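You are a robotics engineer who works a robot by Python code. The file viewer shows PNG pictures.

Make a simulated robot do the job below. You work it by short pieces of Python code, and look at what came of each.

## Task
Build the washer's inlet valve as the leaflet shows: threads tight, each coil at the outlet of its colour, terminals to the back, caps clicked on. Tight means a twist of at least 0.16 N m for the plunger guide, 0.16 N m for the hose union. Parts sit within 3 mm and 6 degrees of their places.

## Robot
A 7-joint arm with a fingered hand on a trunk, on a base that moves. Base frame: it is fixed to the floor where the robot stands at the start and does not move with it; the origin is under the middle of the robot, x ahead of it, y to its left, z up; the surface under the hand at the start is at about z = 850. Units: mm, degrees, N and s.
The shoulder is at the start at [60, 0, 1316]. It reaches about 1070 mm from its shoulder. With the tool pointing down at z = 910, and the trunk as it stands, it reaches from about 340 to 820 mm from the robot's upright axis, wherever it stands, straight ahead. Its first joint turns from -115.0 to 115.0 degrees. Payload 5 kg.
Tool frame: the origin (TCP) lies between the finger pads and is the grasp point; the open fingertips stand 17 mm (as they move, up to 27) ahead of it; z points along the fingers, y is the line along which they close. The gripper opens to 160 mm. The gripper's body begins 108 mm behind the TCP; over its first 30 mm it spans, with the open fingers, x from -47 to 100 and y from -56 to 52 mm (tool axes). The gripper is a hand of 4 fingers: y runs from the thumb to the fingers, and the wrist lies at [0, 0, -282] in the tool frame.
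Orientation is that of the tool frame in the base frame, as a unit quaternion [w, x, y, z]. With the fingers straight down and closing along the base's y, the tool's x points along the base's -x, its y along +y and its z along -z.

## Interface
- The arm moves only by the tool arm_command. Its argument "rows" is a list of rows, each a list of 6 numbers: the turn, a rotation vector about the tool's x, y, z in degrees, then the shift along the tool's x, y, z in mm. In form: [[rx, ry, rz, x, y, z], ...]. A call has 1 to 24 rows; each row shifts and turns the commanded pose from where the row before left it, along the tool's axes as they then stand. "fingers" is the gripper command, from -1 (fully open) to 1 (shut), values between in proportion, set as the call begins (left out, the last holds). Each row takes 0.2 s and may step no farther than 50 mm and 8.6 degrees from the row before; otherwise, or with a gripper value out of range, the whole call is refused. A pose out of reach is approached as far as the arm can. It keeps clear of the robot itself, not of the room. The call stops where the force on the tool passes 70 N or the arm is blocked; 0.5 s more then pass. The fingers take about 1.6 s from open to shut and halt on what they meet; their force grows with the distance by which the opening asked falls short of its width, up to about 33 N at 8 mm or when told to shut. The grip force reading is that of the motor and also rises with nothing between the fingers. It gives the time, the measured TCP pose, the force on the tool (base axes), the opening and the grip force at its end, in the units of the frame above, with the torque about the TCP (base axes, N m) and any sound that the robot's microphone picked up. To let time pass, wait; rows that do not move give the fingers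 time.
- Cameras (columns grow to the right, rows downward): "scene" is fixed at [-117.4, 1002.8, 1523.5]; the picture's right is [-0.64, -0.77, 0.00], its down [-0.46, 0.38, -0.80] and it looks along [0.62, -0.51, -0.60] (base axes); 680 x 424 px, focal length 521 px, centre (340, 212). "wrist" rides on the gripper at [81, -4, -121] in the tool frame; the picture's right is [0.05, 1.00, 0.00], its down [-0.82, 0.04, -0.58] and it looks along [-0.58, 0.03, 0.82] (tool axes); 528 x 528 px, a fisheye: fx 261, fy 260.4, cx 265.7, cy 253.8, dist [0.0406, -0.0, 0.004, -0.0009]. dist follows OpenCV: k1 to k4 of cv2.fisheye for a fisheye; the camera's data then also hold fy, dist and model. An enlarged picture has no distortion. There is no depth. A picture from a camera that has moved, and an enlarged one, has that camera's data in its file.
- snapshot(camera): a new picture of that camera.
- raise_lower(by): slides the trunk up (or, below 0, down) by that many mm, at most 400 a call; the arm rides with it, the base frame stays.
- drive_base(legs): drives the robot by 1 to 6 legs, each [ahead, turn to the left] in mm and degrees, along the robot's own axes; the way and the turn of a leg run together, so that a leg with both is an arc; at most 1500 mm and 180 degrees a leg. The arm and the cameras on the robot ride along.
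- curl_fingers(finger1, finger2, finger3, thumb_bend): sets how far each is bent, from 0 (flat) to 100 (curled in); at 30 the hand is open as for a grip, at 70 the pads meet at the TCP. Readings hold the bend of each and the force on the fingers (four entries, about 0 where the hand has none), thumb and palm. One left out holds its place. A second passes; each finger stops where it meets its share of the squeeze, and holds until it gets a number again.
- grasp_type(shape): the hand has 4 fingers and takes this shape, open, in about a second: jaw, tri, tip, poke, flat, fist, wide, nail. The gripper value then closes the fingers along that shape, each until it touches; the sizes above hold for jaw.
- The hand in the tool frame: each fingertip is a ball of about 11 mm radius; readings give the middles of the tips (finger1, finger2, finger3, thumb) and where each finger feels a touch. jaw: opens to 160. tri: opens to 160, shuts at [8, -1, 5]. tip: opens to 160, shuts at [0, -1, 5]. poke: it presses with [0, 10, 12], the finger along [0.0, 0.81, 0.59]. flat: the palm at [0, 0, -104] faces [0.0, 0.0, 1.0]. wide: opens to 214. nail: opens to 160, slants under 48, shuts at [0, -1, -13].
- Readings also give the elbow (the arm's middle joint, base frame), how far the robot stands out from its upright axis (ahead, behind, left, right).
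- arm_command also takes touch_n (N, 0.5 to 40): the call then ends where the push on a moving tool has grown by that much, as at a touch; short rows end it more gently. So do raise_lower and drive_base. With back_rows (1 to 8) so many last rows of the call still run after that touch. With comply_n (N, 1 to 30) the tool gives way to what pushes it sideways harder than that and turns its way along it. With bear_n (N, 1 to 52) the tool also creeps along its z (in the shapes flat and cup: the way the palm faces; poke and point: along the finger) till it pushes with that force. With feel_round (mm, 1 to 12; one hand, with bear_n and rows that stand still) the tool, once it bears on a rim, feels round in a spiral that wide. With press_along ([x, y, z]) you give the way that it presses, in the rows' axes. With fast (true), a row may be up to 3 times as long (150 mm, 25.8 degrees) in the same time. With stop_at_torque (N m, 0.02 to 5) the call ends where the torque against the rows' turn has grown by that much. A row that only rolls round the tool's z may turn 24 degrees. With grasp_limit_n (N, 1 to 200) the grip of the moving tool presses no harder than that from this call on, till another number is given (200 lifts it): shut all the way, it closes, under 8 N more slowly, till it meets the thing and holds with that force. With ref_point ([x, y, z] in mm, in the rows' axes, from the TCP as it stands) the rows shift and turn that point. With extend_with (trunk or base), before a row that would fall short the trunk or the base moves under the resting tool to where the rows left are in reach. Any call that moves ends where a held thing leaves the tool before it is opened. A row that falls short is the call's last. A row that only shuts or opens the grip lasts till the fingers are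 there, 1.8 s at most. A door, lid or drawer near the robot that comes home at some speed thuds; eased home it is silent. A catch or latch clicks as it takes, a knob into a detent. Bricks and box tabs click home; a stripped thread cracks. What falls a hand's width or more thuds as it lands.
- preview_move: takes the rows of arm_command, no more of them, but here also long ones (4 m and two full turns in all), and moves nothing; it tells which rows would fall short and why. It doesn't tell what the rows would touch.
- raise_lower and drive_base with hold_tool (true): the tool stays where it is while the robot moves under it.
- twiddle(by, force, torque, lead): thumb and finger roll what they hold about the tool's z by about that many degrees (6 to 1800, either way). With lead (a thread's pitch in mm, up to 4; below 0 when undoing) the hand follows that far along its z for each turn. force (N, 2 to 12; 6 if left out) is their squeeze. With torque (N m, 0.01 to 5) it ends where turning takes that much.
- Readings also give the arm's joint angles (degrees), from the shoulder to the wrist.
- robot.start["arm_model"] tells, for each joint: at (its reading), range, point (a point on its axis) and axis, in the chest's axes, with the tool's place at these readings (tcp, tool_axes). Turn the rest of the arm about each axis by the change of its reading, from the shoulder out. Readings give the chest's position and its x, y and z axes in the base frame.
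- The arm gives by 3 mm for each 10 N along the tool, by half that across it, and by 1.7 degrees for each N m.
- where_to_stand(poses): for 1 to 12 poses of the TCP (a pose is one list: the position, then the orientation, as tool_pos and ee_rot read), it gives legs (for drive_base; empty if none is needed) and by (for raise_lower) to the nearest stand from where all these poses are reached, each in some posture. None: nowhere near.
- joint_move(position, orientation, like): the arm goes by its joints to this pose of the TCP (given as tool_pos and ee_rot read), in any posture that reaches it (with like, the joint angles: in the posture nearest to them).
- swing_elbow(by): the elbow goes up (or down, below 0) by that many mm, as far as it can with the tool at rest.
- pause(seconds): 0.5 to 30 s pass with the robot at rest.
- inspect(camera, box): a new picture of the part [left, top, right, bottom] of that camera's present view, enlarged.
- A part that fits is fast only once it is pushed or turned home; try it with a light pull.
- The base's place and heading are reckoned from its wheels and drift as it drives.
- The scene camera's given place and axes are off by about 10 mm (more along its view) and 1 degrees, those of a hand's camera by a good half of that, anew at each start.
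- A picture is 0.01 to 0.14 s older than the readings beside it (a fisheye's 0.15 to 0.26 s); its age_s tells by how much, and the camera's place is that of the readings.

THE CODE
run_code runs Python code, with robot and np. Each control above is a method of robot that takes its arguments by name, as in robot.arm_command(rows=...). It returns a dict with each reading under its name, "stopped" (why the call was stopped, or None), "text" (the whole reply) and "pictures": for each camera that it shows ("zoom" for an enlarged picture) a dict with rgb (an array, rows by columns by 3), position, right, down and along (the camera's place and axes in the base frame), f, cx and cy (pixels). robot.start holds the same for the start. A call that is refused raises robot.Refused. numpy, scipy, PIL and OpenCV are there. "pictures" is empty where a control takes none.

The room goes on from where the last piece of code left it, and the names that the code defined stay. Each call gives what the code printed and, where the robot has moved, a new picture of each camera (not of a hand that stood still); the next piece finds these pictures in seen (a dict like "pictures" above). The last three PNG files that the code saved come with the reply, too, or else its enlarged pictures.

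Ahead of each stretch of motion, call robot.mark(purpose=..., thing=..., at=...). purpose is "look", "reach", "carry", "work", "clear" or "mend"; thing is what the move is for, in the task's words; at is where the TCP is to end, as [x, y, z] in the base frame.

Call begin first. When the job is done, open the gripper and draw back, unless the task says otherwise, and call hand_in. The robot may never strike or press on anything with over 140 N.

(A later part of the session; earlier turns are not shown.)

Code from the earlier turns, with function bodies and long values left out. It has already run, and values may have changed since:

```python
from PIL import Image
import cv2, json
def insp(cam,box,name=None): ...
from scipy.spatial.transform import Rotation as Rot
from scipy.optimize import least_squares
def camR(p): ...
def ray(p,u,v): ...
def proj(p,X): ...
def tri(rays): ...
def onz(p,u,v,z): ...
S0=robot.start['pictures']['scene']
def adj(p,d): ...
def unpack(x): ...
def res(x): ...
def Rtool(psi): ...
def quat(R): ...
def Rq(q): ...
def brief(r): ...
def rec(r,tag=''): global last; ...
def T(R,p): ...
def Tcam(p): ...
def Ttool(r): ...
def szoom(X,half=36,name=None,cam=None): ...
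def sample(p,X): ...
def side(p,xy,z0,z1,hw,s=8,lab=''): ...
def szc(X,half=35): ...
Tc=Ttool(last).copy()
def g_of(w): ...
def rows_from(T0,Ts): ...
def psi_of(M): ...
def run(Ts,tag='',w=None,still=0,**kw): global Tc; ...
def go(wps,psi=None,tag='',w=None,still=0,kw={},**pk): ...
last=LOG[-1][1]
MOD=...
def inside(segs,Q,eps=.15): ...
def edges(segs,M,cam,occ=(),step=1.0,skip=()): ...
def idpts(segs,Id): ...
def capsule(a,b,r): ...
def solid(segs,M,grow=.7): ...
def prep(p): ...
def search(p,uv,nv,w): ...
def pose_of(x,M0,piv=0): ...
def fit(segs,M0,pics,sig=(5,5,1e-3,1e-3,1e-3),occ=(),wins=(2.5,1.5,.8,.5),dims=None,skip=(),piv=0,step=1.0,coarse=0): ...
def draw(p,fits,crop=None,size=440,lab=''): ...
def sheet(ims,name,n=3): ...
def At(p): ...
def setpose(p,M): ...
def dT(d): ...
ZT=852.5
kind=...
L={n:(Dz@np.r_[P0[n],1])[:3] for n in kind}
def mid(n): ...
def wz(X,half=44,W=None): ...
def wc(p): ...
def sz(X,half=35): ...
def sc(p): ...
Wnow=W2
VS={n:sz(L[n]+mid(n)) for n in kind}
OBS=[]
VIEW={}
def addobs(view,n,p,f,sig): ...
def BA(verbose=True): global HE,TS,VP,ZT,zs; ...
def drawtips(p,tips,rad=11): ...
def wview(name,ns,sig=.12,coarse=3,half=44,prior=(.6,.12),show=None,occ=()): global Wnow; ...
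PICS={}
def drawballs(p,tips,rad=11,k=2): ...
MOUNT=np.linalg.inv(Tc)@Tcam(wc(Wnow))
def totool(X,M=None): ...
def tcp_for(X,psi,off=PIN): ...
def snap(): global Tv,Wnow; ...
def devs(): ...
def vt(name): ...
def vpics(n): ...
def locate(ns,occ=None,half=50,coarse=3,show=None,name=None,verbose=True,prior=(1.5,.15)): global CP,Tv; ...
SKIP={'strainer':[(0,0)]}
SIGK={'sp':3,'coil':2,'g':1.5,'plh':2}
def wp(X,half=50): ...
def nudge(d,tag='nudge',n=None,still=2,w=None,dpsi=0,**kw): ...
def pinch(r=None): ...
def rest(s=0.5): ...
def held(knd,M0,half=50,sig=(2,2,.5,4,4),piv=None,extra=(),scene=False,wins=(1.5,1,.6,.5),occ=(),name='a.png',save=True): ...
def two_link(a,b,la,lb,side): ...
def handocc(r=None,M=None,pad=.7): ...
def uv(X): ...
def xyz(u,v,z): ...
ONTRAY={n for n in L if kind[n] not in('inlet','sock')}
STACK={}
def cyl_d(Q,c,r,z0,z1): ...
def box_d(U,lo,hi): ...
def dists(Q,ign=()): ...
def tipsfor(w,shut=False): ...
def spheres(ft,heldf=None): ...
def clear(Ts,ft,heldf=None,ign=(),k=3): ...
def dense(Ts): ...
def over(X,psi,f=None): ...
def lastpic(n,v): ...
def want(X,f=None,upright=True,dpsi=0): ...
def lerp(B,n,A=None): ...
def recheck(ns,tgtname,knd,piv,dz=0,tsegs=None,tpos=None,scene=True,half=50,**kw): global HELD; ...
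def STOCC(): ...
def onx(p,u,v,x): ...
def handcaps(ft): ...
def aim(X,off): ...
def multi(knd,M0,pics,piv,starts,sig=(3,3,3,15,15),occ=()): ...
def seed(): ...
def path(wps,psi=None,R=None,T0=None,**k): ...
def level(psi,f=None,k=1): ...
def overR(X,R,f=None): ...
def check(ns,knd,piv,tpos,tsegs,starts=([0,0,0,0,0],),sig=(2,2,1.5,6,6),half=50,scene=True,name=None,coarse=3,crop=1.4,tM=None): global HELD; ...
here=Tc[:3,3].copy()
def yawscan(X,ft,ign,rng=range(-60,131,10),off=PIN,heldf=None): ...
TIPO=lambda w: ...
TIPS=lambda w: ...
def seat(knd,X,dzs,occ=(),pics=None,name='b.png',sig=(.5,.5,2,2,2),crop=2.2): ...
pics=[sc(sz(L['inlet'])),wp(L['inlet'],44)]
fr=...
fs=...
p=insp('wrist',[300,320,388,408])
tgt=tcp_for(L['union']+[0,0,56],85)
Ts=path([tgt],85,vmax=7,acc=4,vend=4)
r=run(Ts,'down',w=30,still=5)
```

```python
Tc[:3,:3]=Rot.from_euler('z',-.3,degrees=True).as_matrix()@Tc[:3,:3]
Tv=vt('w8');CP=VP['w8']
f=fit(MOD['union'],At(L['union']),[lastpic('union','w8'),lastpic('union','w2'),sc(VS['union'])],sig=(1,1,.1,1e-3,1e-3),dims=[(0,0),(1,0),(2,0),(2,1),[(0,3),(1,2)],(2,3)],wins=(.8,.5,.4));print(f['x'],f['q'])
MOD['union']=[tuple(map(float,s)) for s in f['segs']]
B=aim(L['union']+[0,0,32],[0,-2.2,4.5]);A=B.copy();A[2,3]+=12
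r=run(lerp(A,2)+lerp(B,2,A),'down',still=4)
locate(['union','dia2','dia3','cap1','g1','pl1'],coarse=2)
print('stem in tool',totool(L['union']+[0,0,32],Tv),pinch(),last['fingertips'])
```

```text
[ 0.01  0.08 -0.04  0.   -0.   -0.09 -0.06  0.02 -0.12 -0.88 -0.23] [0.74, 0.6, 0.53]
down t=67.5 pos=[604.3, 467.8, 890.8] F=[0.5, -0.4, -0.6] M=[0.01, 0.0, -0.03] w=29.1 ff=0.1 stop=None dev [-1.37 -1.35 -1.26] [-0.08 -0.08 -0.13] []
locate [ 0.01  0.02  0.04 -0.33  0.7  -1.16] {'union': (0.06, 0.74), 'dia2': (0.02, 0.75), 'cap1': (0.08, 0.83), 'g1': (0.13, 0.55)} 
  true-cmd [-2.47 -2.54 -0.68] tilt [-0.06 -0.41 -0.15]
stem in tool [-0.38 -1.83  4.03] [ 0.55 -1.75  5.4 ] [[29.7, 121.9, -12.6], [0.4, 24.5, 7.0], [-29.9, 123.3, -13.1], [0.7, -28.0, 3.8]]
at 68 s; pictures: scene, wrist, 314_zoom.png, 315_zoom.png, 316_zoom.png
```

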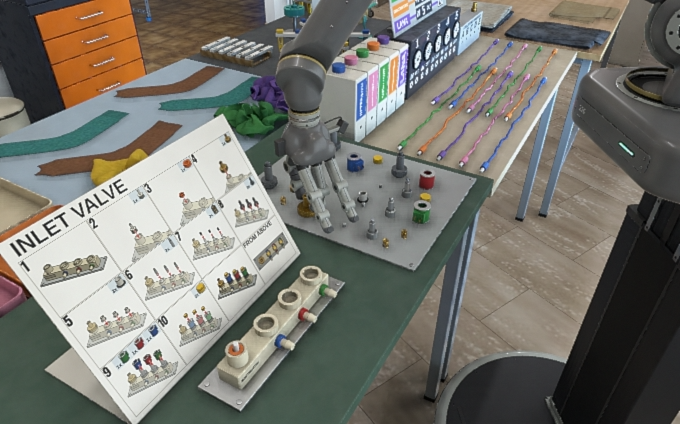

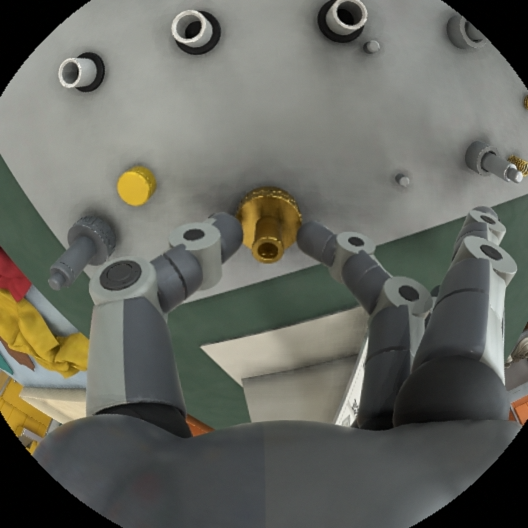

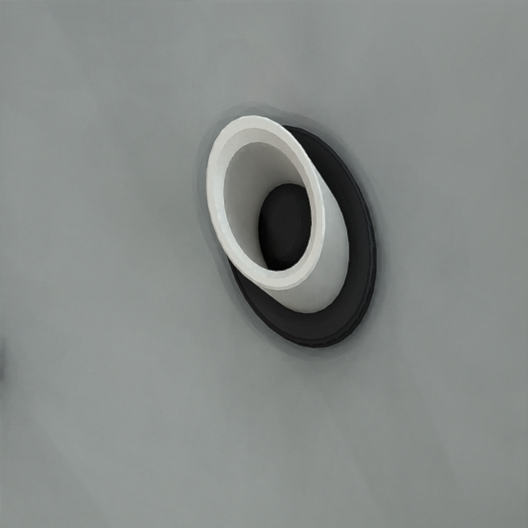

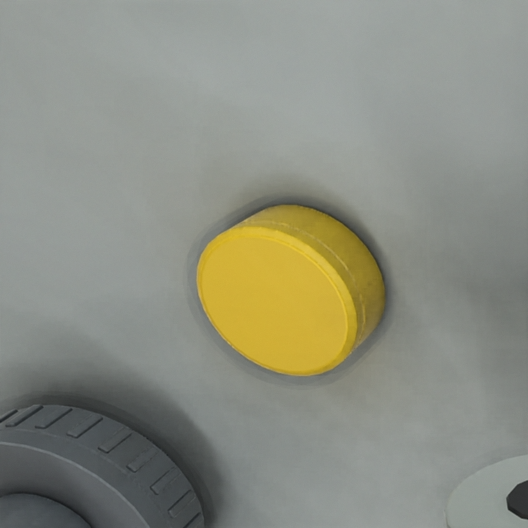

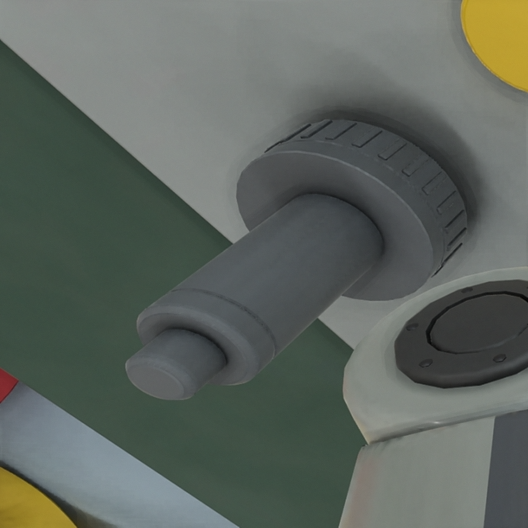

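```python
r=run([],'close',w=8,still=4,grasp_limit_n=7.5);print(r['fingertips'],r['finger forces'],r.get('touch'),r['bend'])
ONTRAY.discard('union')
locate(['dia2','dia3','cap1','g1','pl1'],coarse=2)
HELD=held('union',At(L['union']),piv=32,scene=True,sig=(2,2,.5,4,4),half=60)
```

```text
close t=69.3 pos=[604.7, 467.8, 890.3] F=[-0.2, 0.4, -0.3] M=[-0.02, 0.02, -0.01] w=15.1 ff=7.4 stop=None dev [-0.97 -1.35 -1.76] [-0.08 -0.08 -0.13] []
[[29.6, 103.1, 1.4], [0.2, 16.4, 4.0], [-30.0, 108.4, -2.3], [-0.6, -19.0, 3.4]] [0.0, 5.2, 0.0, 0.0, 5.2, 0.0] [None, [0.4, 7.3, 5.7], None, [-0.6, -9.0, 3.7]] [18.0, 68.0, 15.0, 66.0]
locate [-0.    0.05  0.02 -0.27  0.84 -1.06] {'dia2': (0.01, 0.69), 'cap1': (0.04, 0.82), 'g1': (0.09, 0.55)} 
  true-cmd [-2.01 -2.43 -1.09] tilt [-0.07 -0.34 -0.17]
union x [-0.39  0.32  0.11  0.96 -0.28] sd [0.06 0.07 0.12 0.26 0.21] q [0.68, 0.31] bottom in tool [-1.07 -0.9  35.5 ] axis in tool (deg) [ 1.01 -0.16]
at 69 s; pictures: scene, wrist, a.png
```

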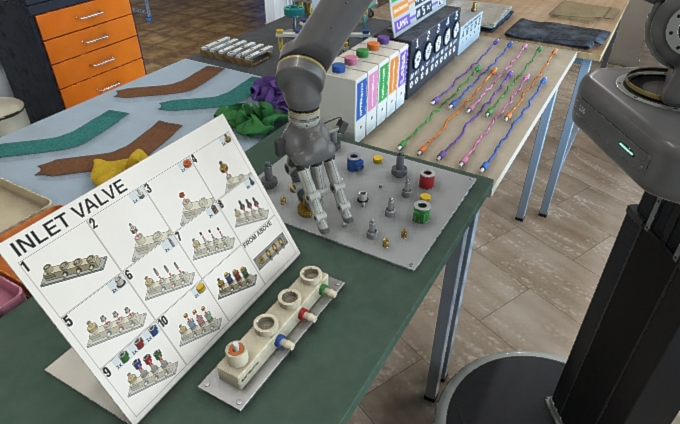

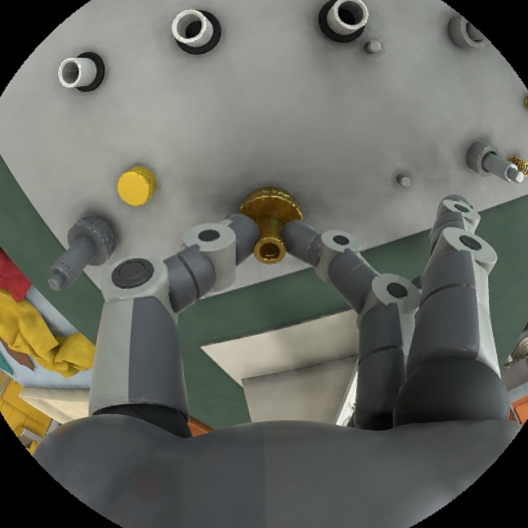

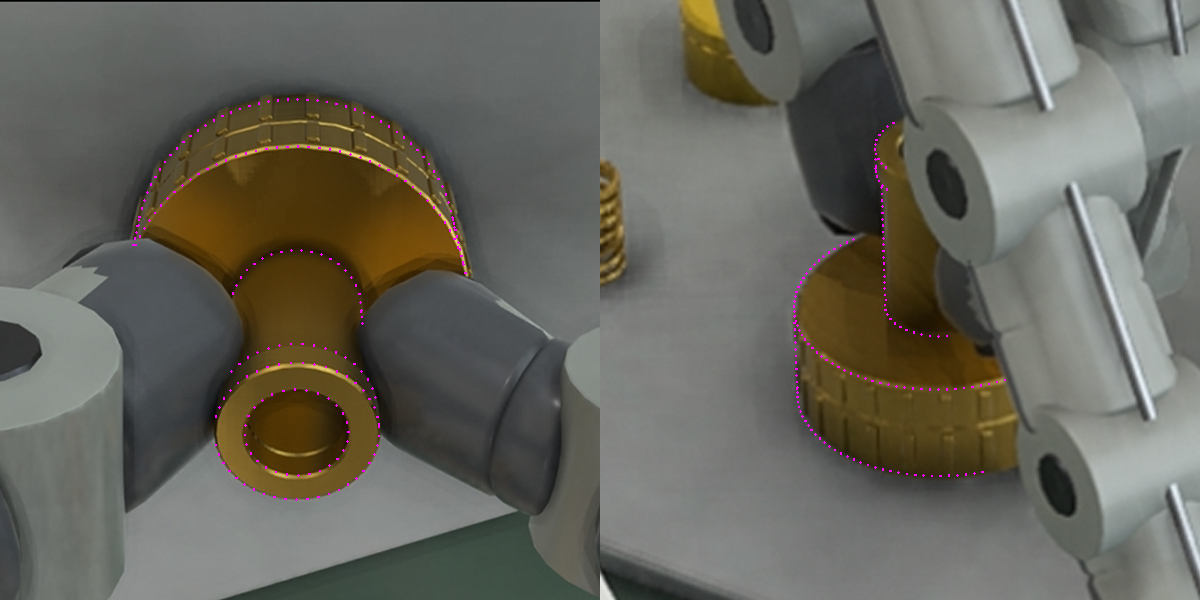

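```python
seed();here=Tc[:3,3].copy();PS=120
Rf=Rtool(PS);tgt=overR(L['inlet']+[0,0,7],Rf)
Ts=path([here*[1,1,0]+[0,0,965],xyz(uv(L['b'])[0]+15,290,985),tgt+[0,0,28],tgt],PS,rad=45,vmax=40,acc=11)
print(len(Ts),tgt,clear(dense(Ts),last['fingertips'],HELD,k=5,ign=('table',)))
print(robot.preview_move(rows=rows_from(Tc,Ts))['text'])
robot.mark(purpose='carry',thing='hose union',at=(tgt-[0,0,10]).tolist())
r=run(Ts,'carry',still=min(4,24-len(Ts)));print([l for l in r['text'].split('\n') if 'joint' in l or 'mean' in l])
TIN=MOD['inlet']
e=check(['inlet','b','r','g'],'union',32,L['inlet'],TIN,name='w9',half=60,coarse=4)
```

```text
18 [338.74 794.59 955.08] [(8.6, 'inlet'), (10.1, 'strainer'), (11.8, 'ring'), (30.7, 'body'), (34.4, 'sp3')]
every row is in reach
fingertips at the last pose, as now bent (base frame): [[266.0, 718.0, 955.0], [327.0, 787.0, 951.0], [232.0, 767.0, 958.0], [357.0, 805.0, 953.0]]
carry t=73.8 pos=[341.1, 795.8, 955.2] F=[0.3, 0.4, -1.6] M=[-0.02, -0.02, 0.01] w=15.0 ff=7.7 stop=None dev [2.36 1.21 0.12] [ 0.21  0.14 -0.  ] []
['mean force: [0.11, -0.17, -1.11]', 'joint angles: [0.7, 63.5, 25.2, 71.6, -45.0, 59.6, -139.5]', "joints allow a turn about the tool's z of: [360.0, -40.0]"]
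locate [ 0.05  0.04 -0.   -2.38  2.74  0.3 ] {'b': (0.01, 0.77)} 
  true-cmd [-0.47 -0.17 -0.37] tilt [ 0.46 -0.04 -0.33]
union [0.62, 0.52] bottom in tool [ 0.45 -1.72 36.05] axis in tool [-1.74  1.36] lean [-2.08  0.37]
  bottom minus target [ 1.03 -0.79  6.09] tips [0.2, 16.4, 4.0] [0.1, -17.4, 2.8]
at 74 s; pictures: scene, wrist, a.png
```

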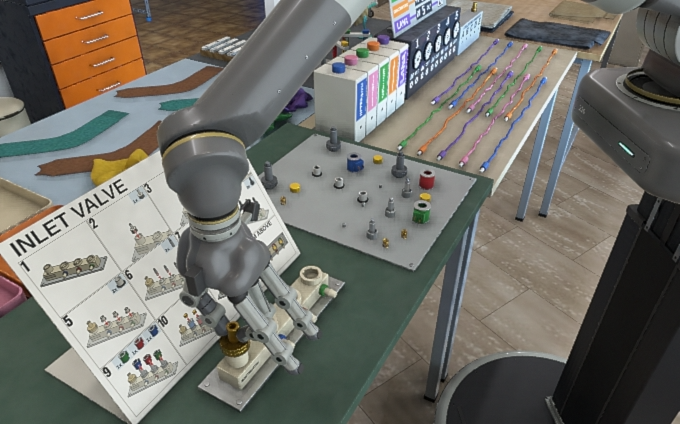

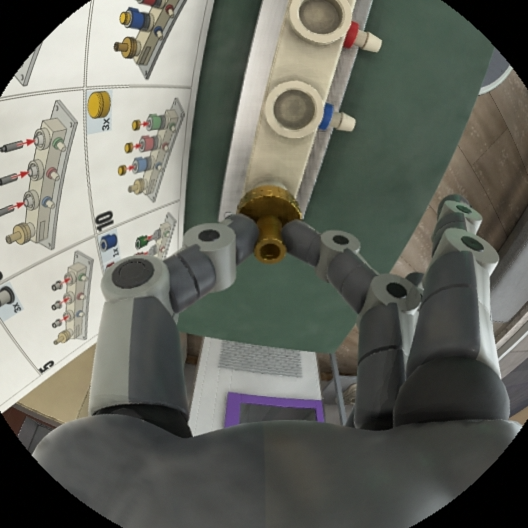

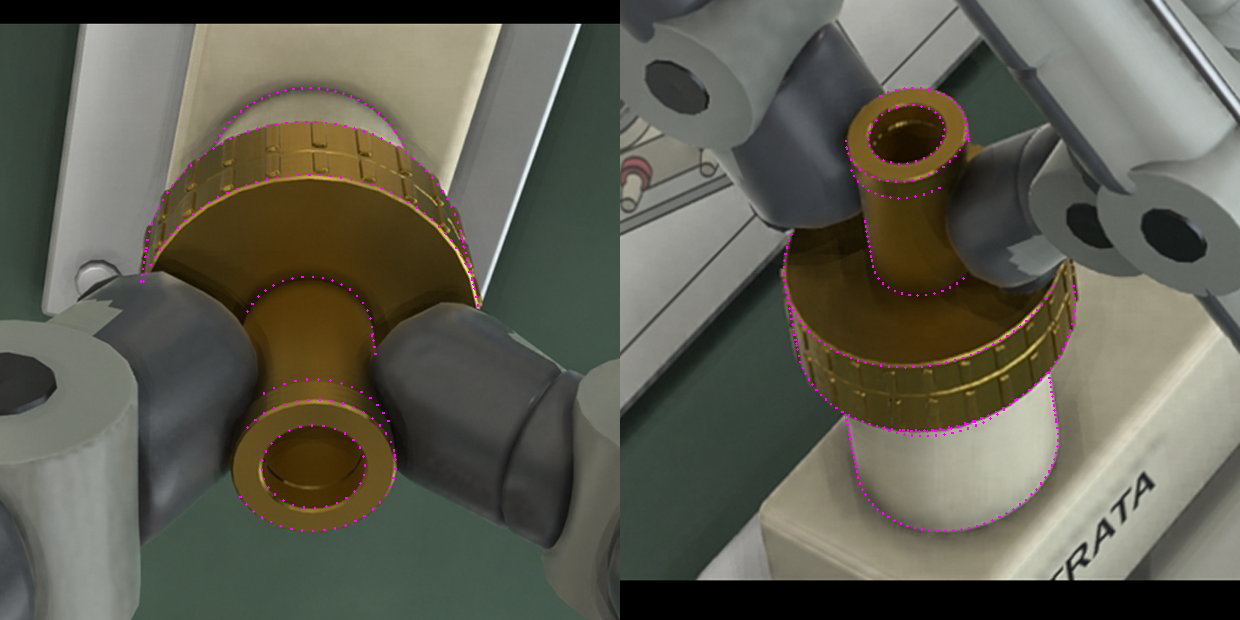

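```python
import inspect as _i
VIEW.pop('w9');OBS[:]=[o for o in OBS if o[0]!='w9']
def locate(ns,occ=None,half=50,coarse=3,show=None,name=None,verbose=True,prior=(1.5,.15)):
    """true pose of the tool from landmarks in the wrist camera"""
    global Tv,CP,NLM
    snap();CP0=Tcam(wc(Wnow));occ=handocc() if occ is None else occ;raw={}
    for n in ns:
        u,v=proj(wc(Wnow),L[n]+mid(n))[0]
        if np.hypot(u-264,v-264)>275 or not(5<u<523 and 5<v<410): continue
        raw[n]=wz(L[n]+mid(n),half if kind[n]!='rivet' else 44)
    CP=CP0.copy()
    def mk(x):
        M=CP0.copy();M[:3,:3]=Rot.from_rotvec(np.radians(x[:3])).as_matrix()@M[:3,:3];M[:3,3]+=x[3:];return M
    for it in range(3):
        ob=[];ims=[]
        for n,p0 in raw.items():
            p=setpose(p0,CP)
            try:
                oc=[o for o in occ if getattr(o,'own',None)!=n]
                f=fit(MOD[kind[n]],At(L[n]),[p],coarse=coarse if it==0 else (1 if it==1 else 0),wins=(1.2,.7) if it==0 else (.7,.5),occ=oc,skip=SKIP.get(kind[n],()),step=.6 if kind[n]=='rivet' else 1.)
            except Exception as e: continue
            if not f['q'] or f['q'][0]<.2 or max(f['sd'][:2])>.6: continue
            c=(f['p']+mid(n)-p['position'])@camR(p);ob.append((n,c/np.linalg.norm(c),np.hypot(.13*SIGK.get(kind[n],1),max(f['sd'][:2])*.7),p0,f['q'][0]))
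            if it==2 and show: ims.append(draw(p,f,lab=n,size=300))
        def res(x):
            M=mk(x);r=[x[:3]/prior[1],x[3:]/prior[0]]
            for n,d,sg,_,_ in ob:
                c=(L[n]+mid(n)-M[:3,3])@M[:3,:3];r.append((c-d*(c@d))/sg)
            return np.concatenate(r)
        s=least_squares(res,np.zeros(6),loss='cauchy' if it else 'soft_l1',f_scale=3);CP=mk(s.x)
    Tv=CP@np.linalg.inv(MOUNT);NLM=len(ob)
    if verbose: print('locate',s.x,{o[0]:(round(float(np.linalg.norm(s.fun[6+3*i:9+3*i])*o[2]),2),o[4]) for i,o in enumerate(ob)},'\n  true-cmd',Tv[:3,3]-Tc[:3,3],'tilt',Rot.from_matrix(Tv[:3,:3]@Rtool(psi_of(Tc)).T).as_rotvec(degrees=True))
    if name:
        VIEW[name]=(Tcam(Wnow),1.0,.12);OBS[:]=[o for o in OBS if o[0]!=name]
        for n,d,sg,p0,_ in ob: OBS.append((name,n,d,sg));PICS.setdefault(n,[]).append((name,p0))
    if show and ims: sheet(ims,show,4)
    return Tv
locate(['inlet','b','r','g'],occ=handocc()+[solid(HELD['segs'],HELD['M'],1.5)],coarse=4,half=55,prior=(2.5,.2),show='b.png')
e=check(['inlet','b','r','g'],'union',32,L['inlet'],TIN,half=60,coarse=4)
```

```text
locate [ 0.    0.05 -0.02 -2.3   2.84 -0.14] {'inlet': (0.11, 0.8), 'b': (0.11, 0.79), 'r': (0.05, 0.61)} 
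  true-cmd [-0.38 -0.14 -0.85] tilt [ 0.42 -0.03 -0.34]
locate [ 0.06  0.05  0.06 -2.36  2.74  0.16] {'b': (0.03, 0.77), 'r': (0.03, 0.61)} 
  true-cmd [-0.53 -0.19 -0.5 ] tilt [ 0.47 -0.03 -0.26]
union [0.64, 0.59] bottom in tool [ 0.55 -1.72 35.91] axis in tool [-1.86  1.37] lean [-2.15  0.47]
  bottom minus target [ 1.02 -0.9   6.1 ] tips [0.2, 16.4, 4.0] [0.1, -17.4, 2.8]
at 74 s; pictures: b.png, a.png
```

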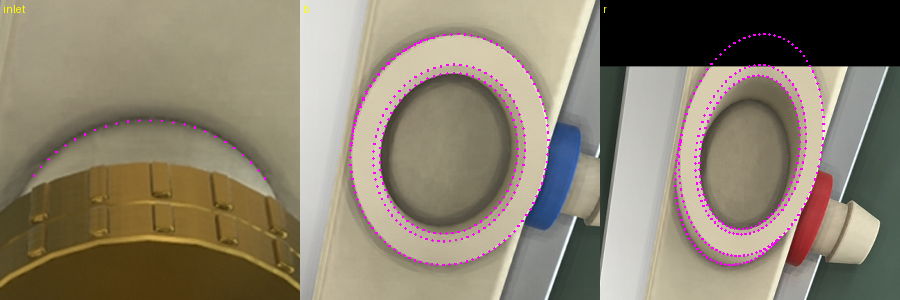

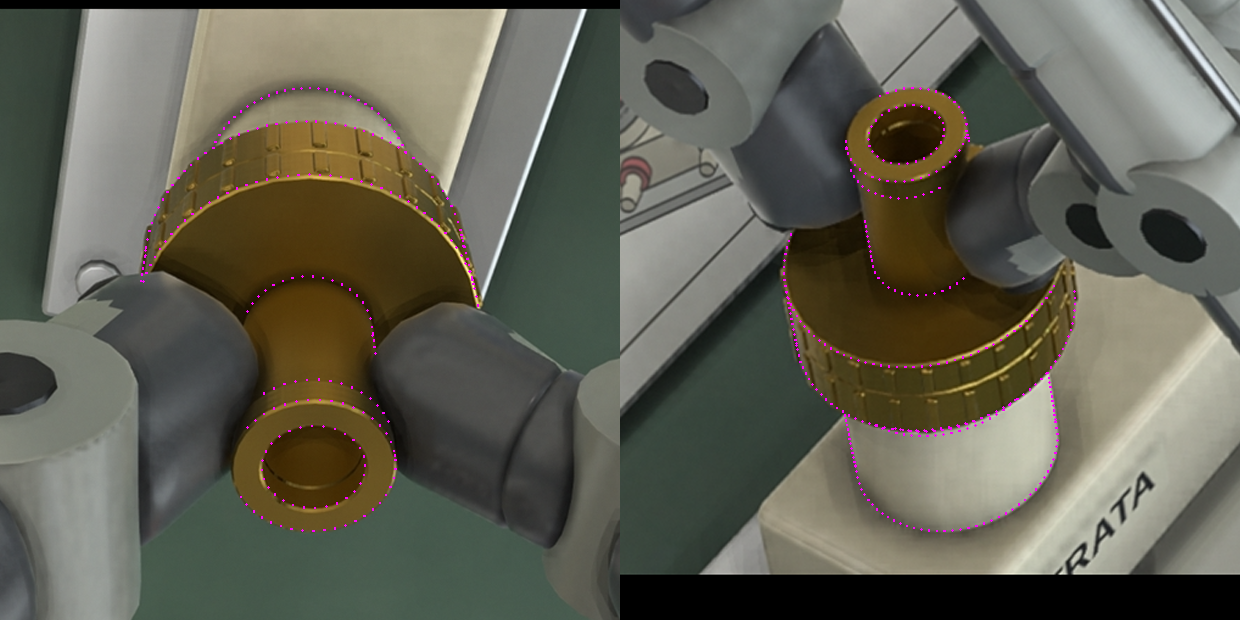

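```python
def run(Ts,tag='',w=None,still=0,**kw):
    global Tc
    rows=rows_from(Tc,Ts)+[[0.]*6]*still
    if w is not None: kw['fingers']=g_of(w)
    off=np.array(last['tool_pos'])-Tc[:3,3]
    for i in range(0,len(rows),24):
        r=rec(robot.arm_command(rows=rows[i:i+24],**kw),tag)
        if r['stopped']:
            import re;m=re.search(r'row (\d+)',r['stopped']);k=min(i+int(m.group(1)),len(Ts))-1 if m else len(Ts)-1
            if Ts: Tc=Ts[max(k,0)].copy()
            Tc[2,3]=r['tool_pos'][2]-off[2];break
    else:
        if Ts: Tc=Ts[-1].copy()
        if 'bear_n' in kw: Tc[2,3]=r['tool_pos'][2]-off[2]-.3*max(r['ft_force'][2],0)
    d=np.array(r['tool_pos'])-Tc[:3,3];dr=Rot.from_matrix(Rq(r['ee_rot'])@Tc[:3,:3].T).as_rotvec(degrees=True)
    known=('time','tool_pos','ee_rot','ft_force','moment','gripper_width','finger_force','shape','bend','finger forces','fingertips','touch','joint','elbow','trunk','robot x','stands','chest','stopped')
    print(tag,brief(r),'dev',d,dr,[l for l in r['text'].split('\n') if not l.startswith(known)])
    return r
A=want(L['inlet']+[0.4,-0.1,2.5],upright=False);B=A.copy();B[2,3]-=11
r=run(lerp(A,2)+lerp(B,7,A),'set on',touch_n=3.5)
rest(0.6)
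e=check(['inlet','b','r','g'],'union',32,L['inlet'],TIN,half=60,coarse=2,starts=([0,0,0,0,0],[0,0,1.5,0,0]))
```

```text
set on t=76.1 pos=[340.2, 796.1, 946.0] F=[-0.8, -0.3, -0.3] M=[-0.01, 0.0, 0.02] w=14.4 ff=7.8 stop=stopped in row 9: the force on the tool changed by as much as was asked; the commanded pose now lies on the row's line, as far along as the tool got dev [2.09 0.75 0.12] [ 0.21  0.14 -0.  ] []
rest t=76.7 pos=[340.2, 796.1, 945.9] F=[-0.9, -0.8, 1.3] M=[-0.03, 0.03, -0.04] w=14.4 ff=7.4 stop=None
locate [ 0.04  0.03 -0.02 -1.7   2.24 -0.  ] {'b': (0.01, 0.78), 'r': (0.01, 0.57)} 
  true-cmd [ 0.16 -0.06 -0.78] tilt [ 0.31  0.06 -0.18]
union [0.68, 0.62] bottom in tool [-0.13 -0.66 35.26] axis in tool [-0.3  -0.14] lean [0.03 0.02]
  bottom minus target [-0.23 -0.04 -2.73] tips [0.2, 16.4, 4.0] [0.1, -17.4, 2.8]
at 77 s; pictures: scene, wrist, a.png
```

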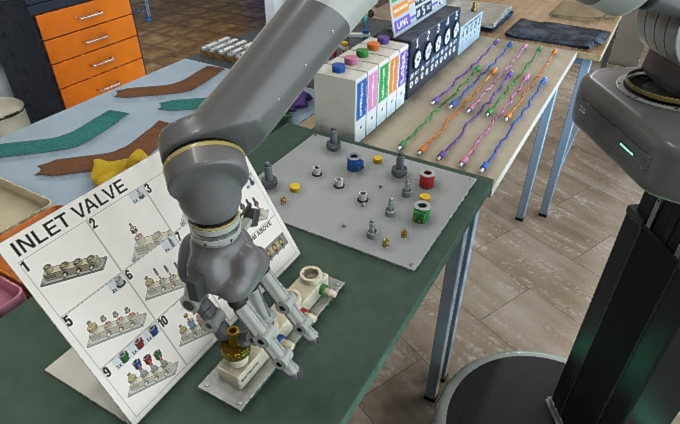

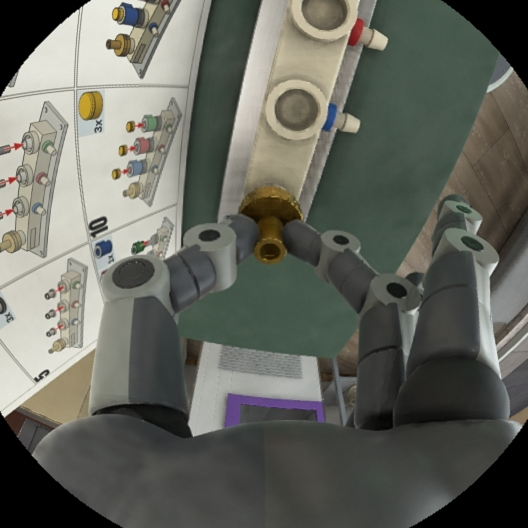

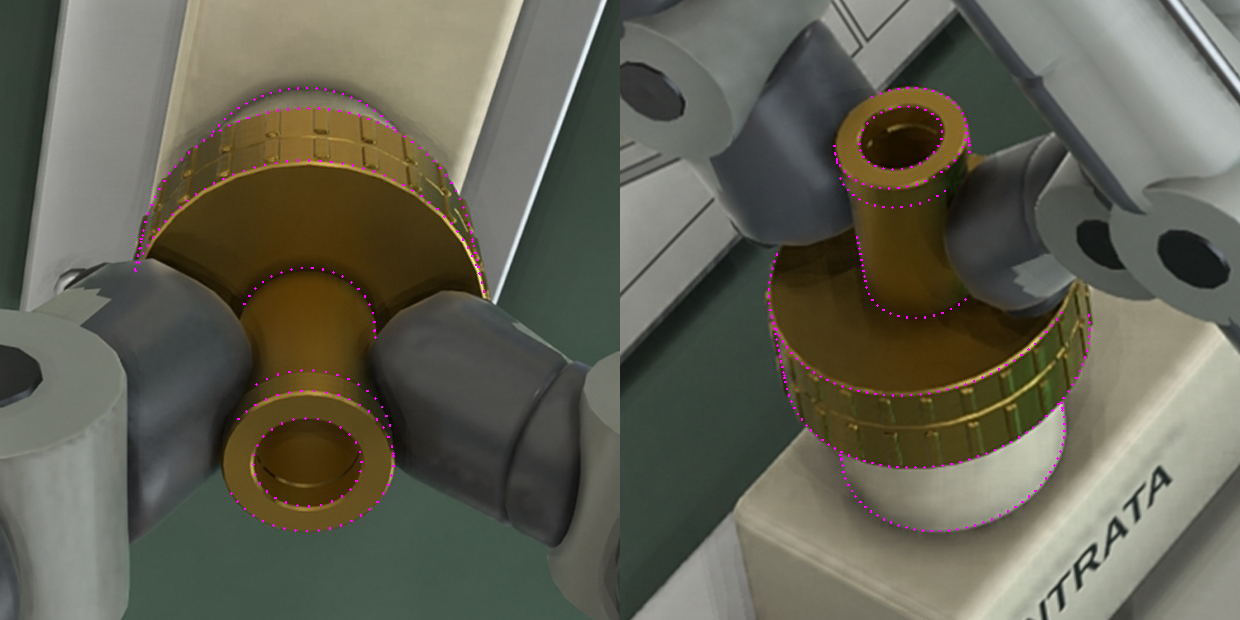

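```python
robot.mark(purpose='work',thing='hose union',at=(Tc[:3,3]-[0,0,6]).tolist())
z0=last['tool_pos'][2]
r=rec(robot.twiddle(by=720,force=8,torque=0.23,lead=2),'twiddle');print(r['text'])
```

```text
time: 118.0
tool_pos: [338.4, 797.4, 943.1]
ee_rot: [-0.001, 0.505, 0.863, 0.0]
ft_force: [-0.2, 0.4, 0.0]
mean force: [-0.15, -0.29, -0.05]
moment: [-0.03, 0.0, -0.03]
gripper_width: 22.0
finger_force: 0.1
shape: tip
bend: [2.0, 65.0, 1.0, 65.0]
finger forces: [0.1, 0.1, 0.0, 0.1, 0.0, 0.0]
fingertips: [[29.7, 123.8, -15.1], [-0.2, 21.9, 5.9], [-30.4, 124.3, -14.0], [-0.6, -23.4, 4.3]]
joint angles: [-19.2, 62.7, -8.8, 70.3, -4.0, 55.9, 19.7]
elbow: [210.2, 508.7, 1457.2]
trunk travel left (down, up): [-925.0, 65.0]
robot x, y, heading: [72.1, 110.8, 55.7]
stands out: [859.0, 302.0, 345.0, 345.0]
chest position: [75.0, 111.8, 1316.0]
chest axes: [[0.5601, 0.8284, -0.0001], [-0.8284, 0.5601, -0.0001], [-0.0001, 0.0002, 1.0]]
fingers rolled: 720.0
strokes: 5
at 118 s; pictures: scene, wrist
```

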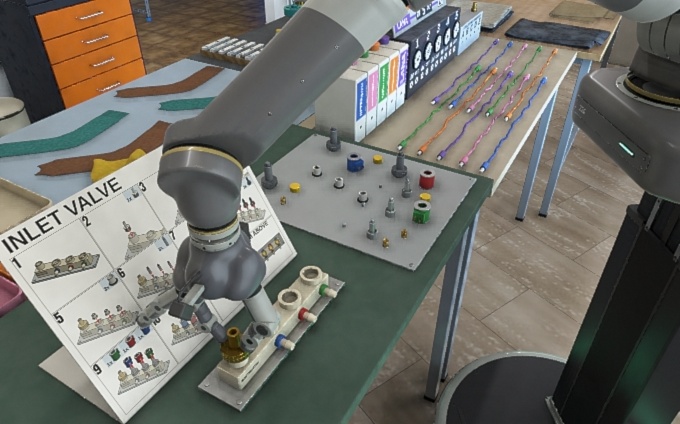

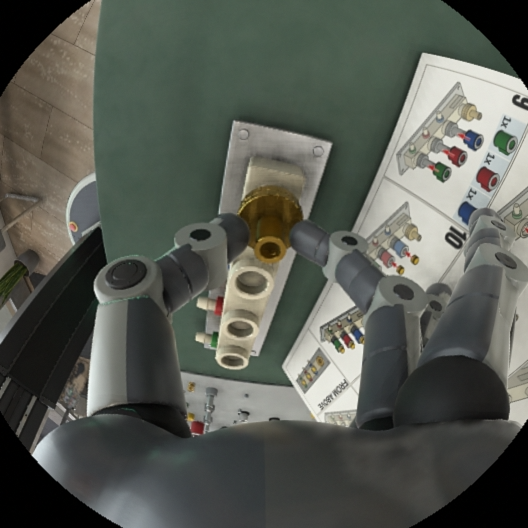

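```python
Tc=Ttool(last).copy();ps=psi_of(Tc);Tc[:3,:3]=Rtool(ps);print(ps)
S1=robot.snapshot(camera='scene')['pictures']['scene']
Image.fromarray(np.hstack([cv2.resize(S0['rgb'][100:424,0:320],None,fx=2.2,fy=2.2,interpolation=cv2.INTER_CUBIC),cv2.resize(S1['rgb'][100:424,0:320],None,fx=2.2,fy=2.2,interpolation=cv2.INTER_CUBIC)])).save('b.png')
locate(['inlet','b','r','g'],occ=handocc()+[solid(MOD['union'],At(L['inlet']+[0,0,-6]),1.5)],coarse=4,half=55,prior=(2.5,.25),name='w10')
UP=[sc(sz(L['inlet']+[0,0,10])),wp(L['inlet']+[0,0,10],60)]
f=seat('union',L['inlet'],[-3,-5,-7,-9,-11],occ=handocc(),pics=UP,name='a.png',crop=1.5)
```

```text
-60.669661619299646
locate [-0.    0.05 -0.03 -1.37 -0.99 -0.17] {'b': (0.02, 0.66), 'r': (0.03, 0.63), 'g': (0.02, 0.57)} 
  true-cmd [ 1.27 -1.47 -1.06] tilt [-0.15  0.47 -0.25]
union seat [ 0.   -0.15 -6.08] [0.64, 0.7] lean [-0.05  0.04]
at 118 s; pictures: b.png, a.png
```

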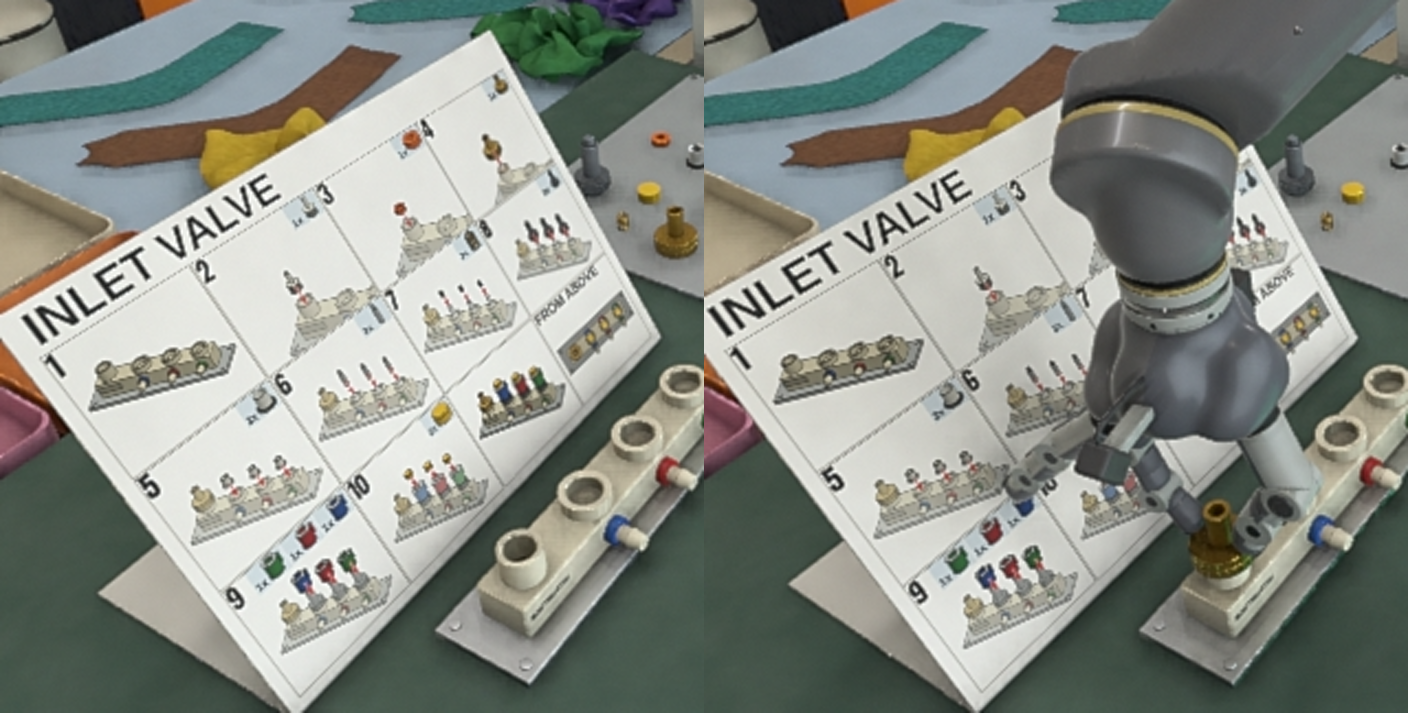

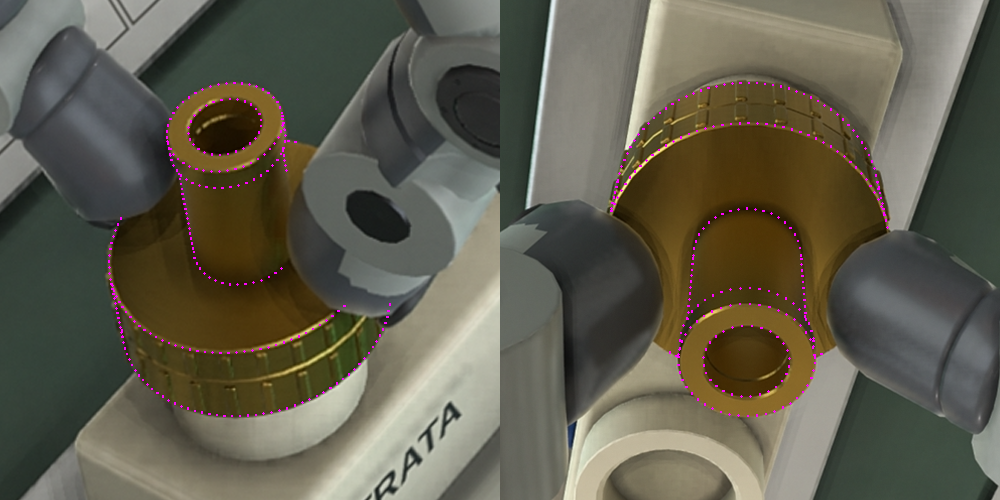

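```python
Sc=sc(S0)
LB=[onz(Sc,*q,ZT-3) for q in[(296.8,255.9),(125,421.8)]];LB0=[onz(Sc,*q,ZT-3) for q in[(300,253.6),(135,424)]]
print('leaflet corner shifts',uv(LB[0])-uv(LB0[0]),uv(LB[1])-uv(LB0[1]),uv(LB0[0]),uv(LB0[1]))
lb=[uv(LB0[0]),uv(LB0[1])+[0,10,0]]   # keep the old, nearer plane for clearance
def rolls(a,step=24):
    n=int(np.ceil((abs(a)+24)/step));v=np.ones(n)*step;v[0]=step*.5;v[-1]=step*.45
    while v.sum()<abs(a): v=np.r_[v[:1],step,v[1:]]
    return list(np.sign(a)*v*abs(a)/v.sum())
def raw(rows,tag,quiet=False,**kw):
    global Tc
    r=rec(robot.arm_command(rows=[[float(x) for x in w] for w in rows],**kw),tag)
    rp=np.array(kw.get('ref_point',[0,0,0]),float)
    if not r['stopped']:
        for w in rows:
            R=Rot.from_rotvec(np.radians(w[:3])).as_matrix();Tc=Tc@T(R,np.array(w[3:])+rp-R@rp)
    else:
        d=np.radians(-((psi_of(Ttool(r))-psi_of(Tc)+180)%360-180));R=Rot.from_rotvec([0,0,d]).as_matrix();Tc=Tc@T(R,rp-R@rp)
    known=('time','tool_pos','ee_rot','ft_force','moment','gripper_width','finger_force','shape','bend','finger forces','fingertips','touch','joint','elbow','trunk','robot x','stands','chest','stopped')
    print(tag,brief(r),'psi',round(psi_of(Ttool(r)),1),'j7',r['joint angles'][6],r['finger forces'][:3],[l for l in r['text'].split('\n') if not l.startswith(known)])
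    return r
seed();AX=[0,-1.2,0]
print('stem in tool',totool(L['inlet']+[0,0,26],Tv))
rows=[[0,0,-3,0,0,-8]]+[[0,0,a,0,0,0] for a in rolls(-194)]+[[0,0,-3,0,0,7.5]]+[[0]*6]*4
print(robot.preview_move(rows=rows)['text'])
r=raw(rows,'back',ref_point=AX)
locate(['inlet','b','r','g'],occ=handocc()+[solid(MOD['union'],At(L['inlet']+[0,0,-6]),1.5)],coarse=3,half=55,prior=(2.5,.25))
print('stem in tool',totool(L['inlet']+[0,0,26],Tv),pinch(),r['joint angles'])
```

```text
leaflet corner shifts [1.64 8.81 0.  ] [14.68  4.53  0.  ] [669.9  348.7  852.35] [670.   766.31 852.35]
stem in tool [ 0.36 -0.56  3.46]
every row is in reach
fingertips at the last pose, as now bent (base frame): [[281.0, 684.0, 959.0], [325.0, 782.0, 937.0], [235.0, 723.0, 958.0], [355.0, 816.0, 939.0]]
back t=121.3 pos=[336.8, 796.4, 941.5] F=[-0.4, 0.7, -0.6] M=[0.0, -0.02, -0.01] w=22.3 ff=0.0 stop=None psi 139.4 j7 -157.2 [0.0, 0.1, 0.1] ['mean force: [0.05, 0.06, -0.41]']
locate [ 0.07  0.05  0.03 -1.67  2.33  0.06] {'b': (0.02, 0.71), 'r': (0.01, 0.66)} 
  true-cmd [-2.13  0.95 -1.26] tilt [ 0.13  0.45 -0.05]
stem in tool [ 2.12 -2.58  2.68] [-0.4  -0.75  5.1 ] [2.3, 66.1, 28.8, 70.4, -49.8, 60.7, -157.2]
at 121 s; pictures: scene, wrist, 369_zoom.png, 370_zoom.png, 371_zoom.png
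```

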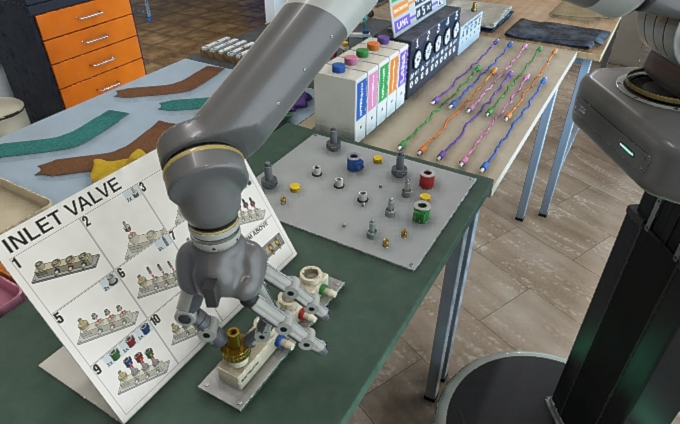

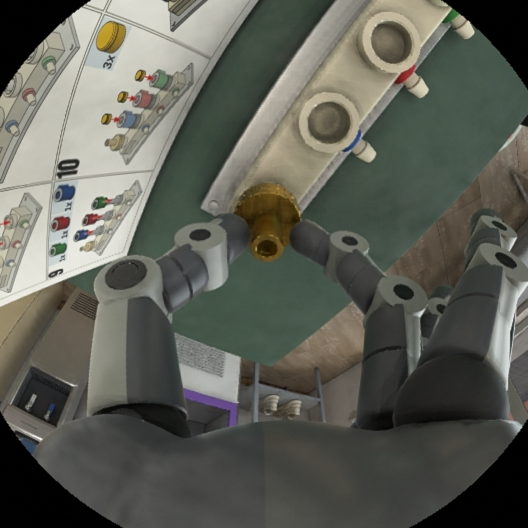

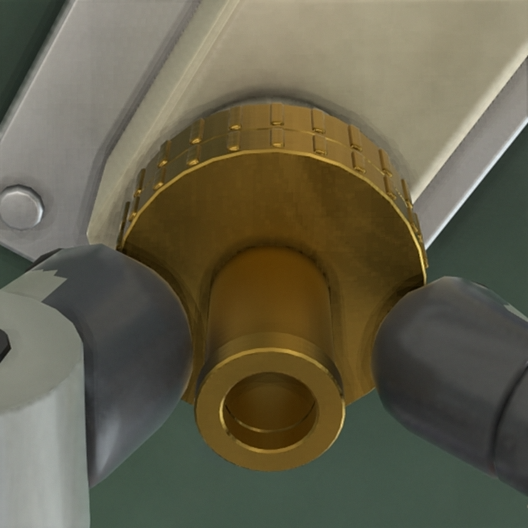

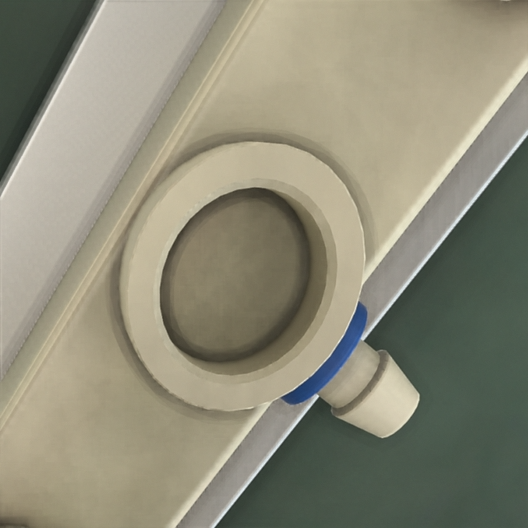

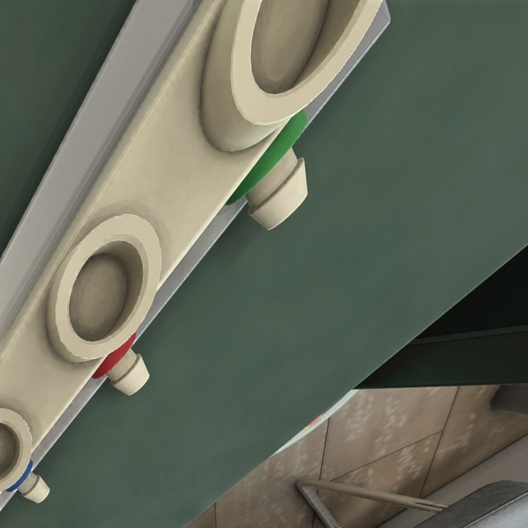

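```python
raw([[0,0,0,1.8,-1.1,-0.3]],'centre')
def stroke(a=160,wshut=8,lim=10,tq=0.09):
    return raw([[0]*6]+[[0,0,x,0,0,0] for x in rolls(a)],'turn',ref_point=AX,fingers=g_of(wshut),grasp_limit_n=lim,stop_at_torque=tq)
def back(to=140,wopen=24,dz=0.8):
    a=(to-psi_of(Tc))%360
    return raw([[0]*6]+[[0,0,x,0,0,0] for x in rolls(-(a-4))]+[[0,0,-4,0,0,dz]],'back',ref_point=AX,fingers=g_of(wopen))
r=stroke();print(r['text'])
```

```text
centre t=121.8 pos=[339.2, 795.3, 942.1] F=[-0.5, 0.1, -0.2] M=[-0.02, 0.01, 0.02] w=22.3 ff=0.1 stop=None psi 139.3 j7 -157.3 [0.0, 0.0, 0.0] []
turn t=124.7 pos=[339.9, 797.7, 943.3] F=[-2.3, -0.3, -0.4] M=[0.04, 0.03, 0.04] w=14.0 ff=10.4 stop=None psi -21.0 j7 -14.5 [0.0, 6.8, 0.1] []
time: 124.7
tool_pos: [339.9, 797.7, 943.3]
ee_rot: [-0.005, 0.182, 0.983, -0.003]
ft_force: [-2.3, -0.3, -0.4]
moment: [0.04, 0.03, 0.04]
gripper_width: 14.0
finger_force: 10.4
shape: tip
bend: [27.0, 68.0, 16.0, 66.0]
finger forces: [0.0, 6.8, 0.1, 0.1, 7.5, 0.1]
fingertips: [[29.8, 94.1, 5.1], [0.4, 15.4, 5.4], [-29.5, 105.9, 0.0], [0.8, -19.5, 4.2]]
touch: [-, [-0.4, 6.7, 4.6], -, [-0.4, -9.1, 4.4]]
joint angles: [-14.0, 62.6, -0.1, 69.5, -14.4, 56.3, -14.5]
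elbow: [230.3, 500.4, 1458.7]
joints allow a turn about the tool's z of: [230.0, -180.0]
trunk travel left (down, up): [-925.0, 65.0]
robot x, y, heading: [72.1, 110.8, 55.7]
stands out: [844.0, 302.0, 345.0, 345.0]
chest position: [75.1, 111.9, 1316.0]
chest axes: [[0.5601, 0.8284, -0.0002], [-0.8284, 0.5601, -0.0002], [0.0, 0.0002, 1.0]]
at 125 s; pictures: scene, wrist
```

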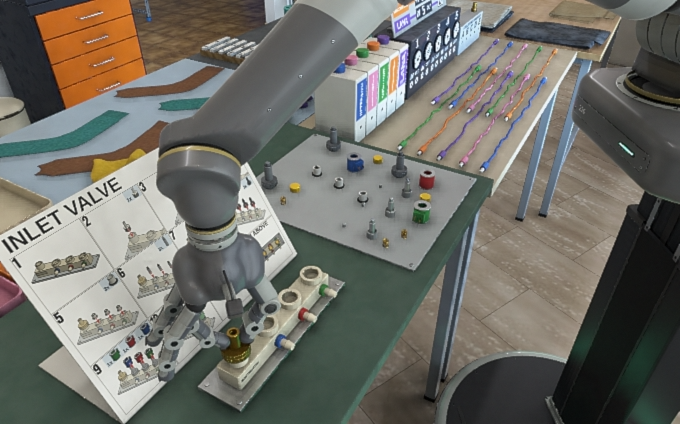

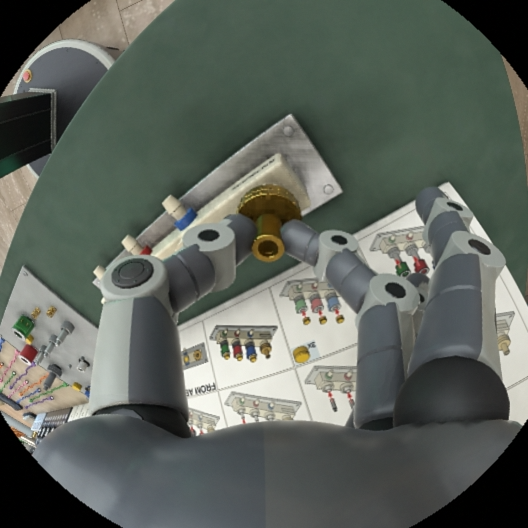

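```python
def depth(knd,X,z,name=None):
    q=sc(sz(np.array(X)+[0,0,z+20]));M=Ttool(last);best=[]
    for dz in(z,z-.9):
        f=fit(MOD[knd],At(np.array(X)+[0,-.1,dz]),[q],sig=(.05,.05,2,.01,.01),occ=handocc(M=M,pad=2.5),wins=(.9,.6,.4));best.append((f['q'][0],f))
    f=max(best,key=lambda b:b[0])[1];d=f['p'][2]-X[2];print('   depth',round(d,2),f['q'])
    if name: sheet([draw(q,f,crop=1.6,size=500)],name)
    return d
d=depth('union',L['inlet'],-6.5)
for k in range(4):
    back();r=stroke();d=depth('union',L['inlet'],d-.4,'a.png')
    if r['stopped']: break
```

```text
depth -6.87 [0.64]
back t=128.0 pos=[339.3, 796.5, 941.6] F=[0.1, -0.4, 0.7] M=[0.0, -0.02, -0.02] w=22.2 ff=0.0 stop=None psi 140.0 j7 -157.6 [0.0, 0.0, 0.1] []
turn t=130.9 pos=[339.6, 798.0, 941.3] F=[-1.7, 0.7, -0.9] M=[0.0, 0.03, 0.03] w=11.7 ff=10.5 stop=None psi -20.1 j7 -14.8 [0.0, 8.5, 0.1] []
   depth -7.61 [0.62]
back t=134.2 pos=[339.9, 796.3, 941.3] F=[0.3, 0.9, 0.6] M=[-0.03, 0.0, 0.03] w=22.7 ff=0.1 stop=None psi 140.0 j7 -157.8 [0.0, 0.0, 0.0] []
turn t=137.1 pos=[341.1, 798.8, 941.6] F=[0.2, -2.7, -0.7] M=[0.02, -0.03, 0.04] w=14.5 ff=10.0 stop=None psi -20.5 j7 -14.9 [0.0, 6.1, 0.1] []
   depth -8.3 [0.6]
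back t=140.2 pos=[338.8, 795.0, 940.5] F=[0.3, -1.2, -0.1] M=[0.02, 0.01, 0.01] w=22.9 ff=0.0 stop=None psi 140.2 j7 -157.9 [0.0, 0.1, 0.0] []
turn t=143.1 pos=[340.9, 797.4, 942.6] F=[-1.3, 0.4, -0.2] M=[0.02, 0.0, 0.07] w=13.0 ff=9.8 stop=None psi -20.0 j7 -15.3 [0.0, 8.5, 0.0] []
   depth -8.33 [0.58]
back t=146.1 pos=[338.9, 795.6, 940.8] F=[-0.5, -0.3, -0.9] M=[0.01, 0.01, -0.01] w=24.2 ff=0.1 stop=None psi 140.3 j7 -157.7 [0.0, 0.0, 0.0] []
turn t=148.9 pos=[341.5, 798.3, 939.5] F=[0.5, -0.3, 0.2] M=[0.01, 0.01, 0.08] w=14.5 ff=9.7 stop=None psi -20.4 j7 -14.1 [0.0, 7.9, 0.0] []
   depth -8.33 [0.6]
at 149 s; pictures: scene, wrist, a.png
```

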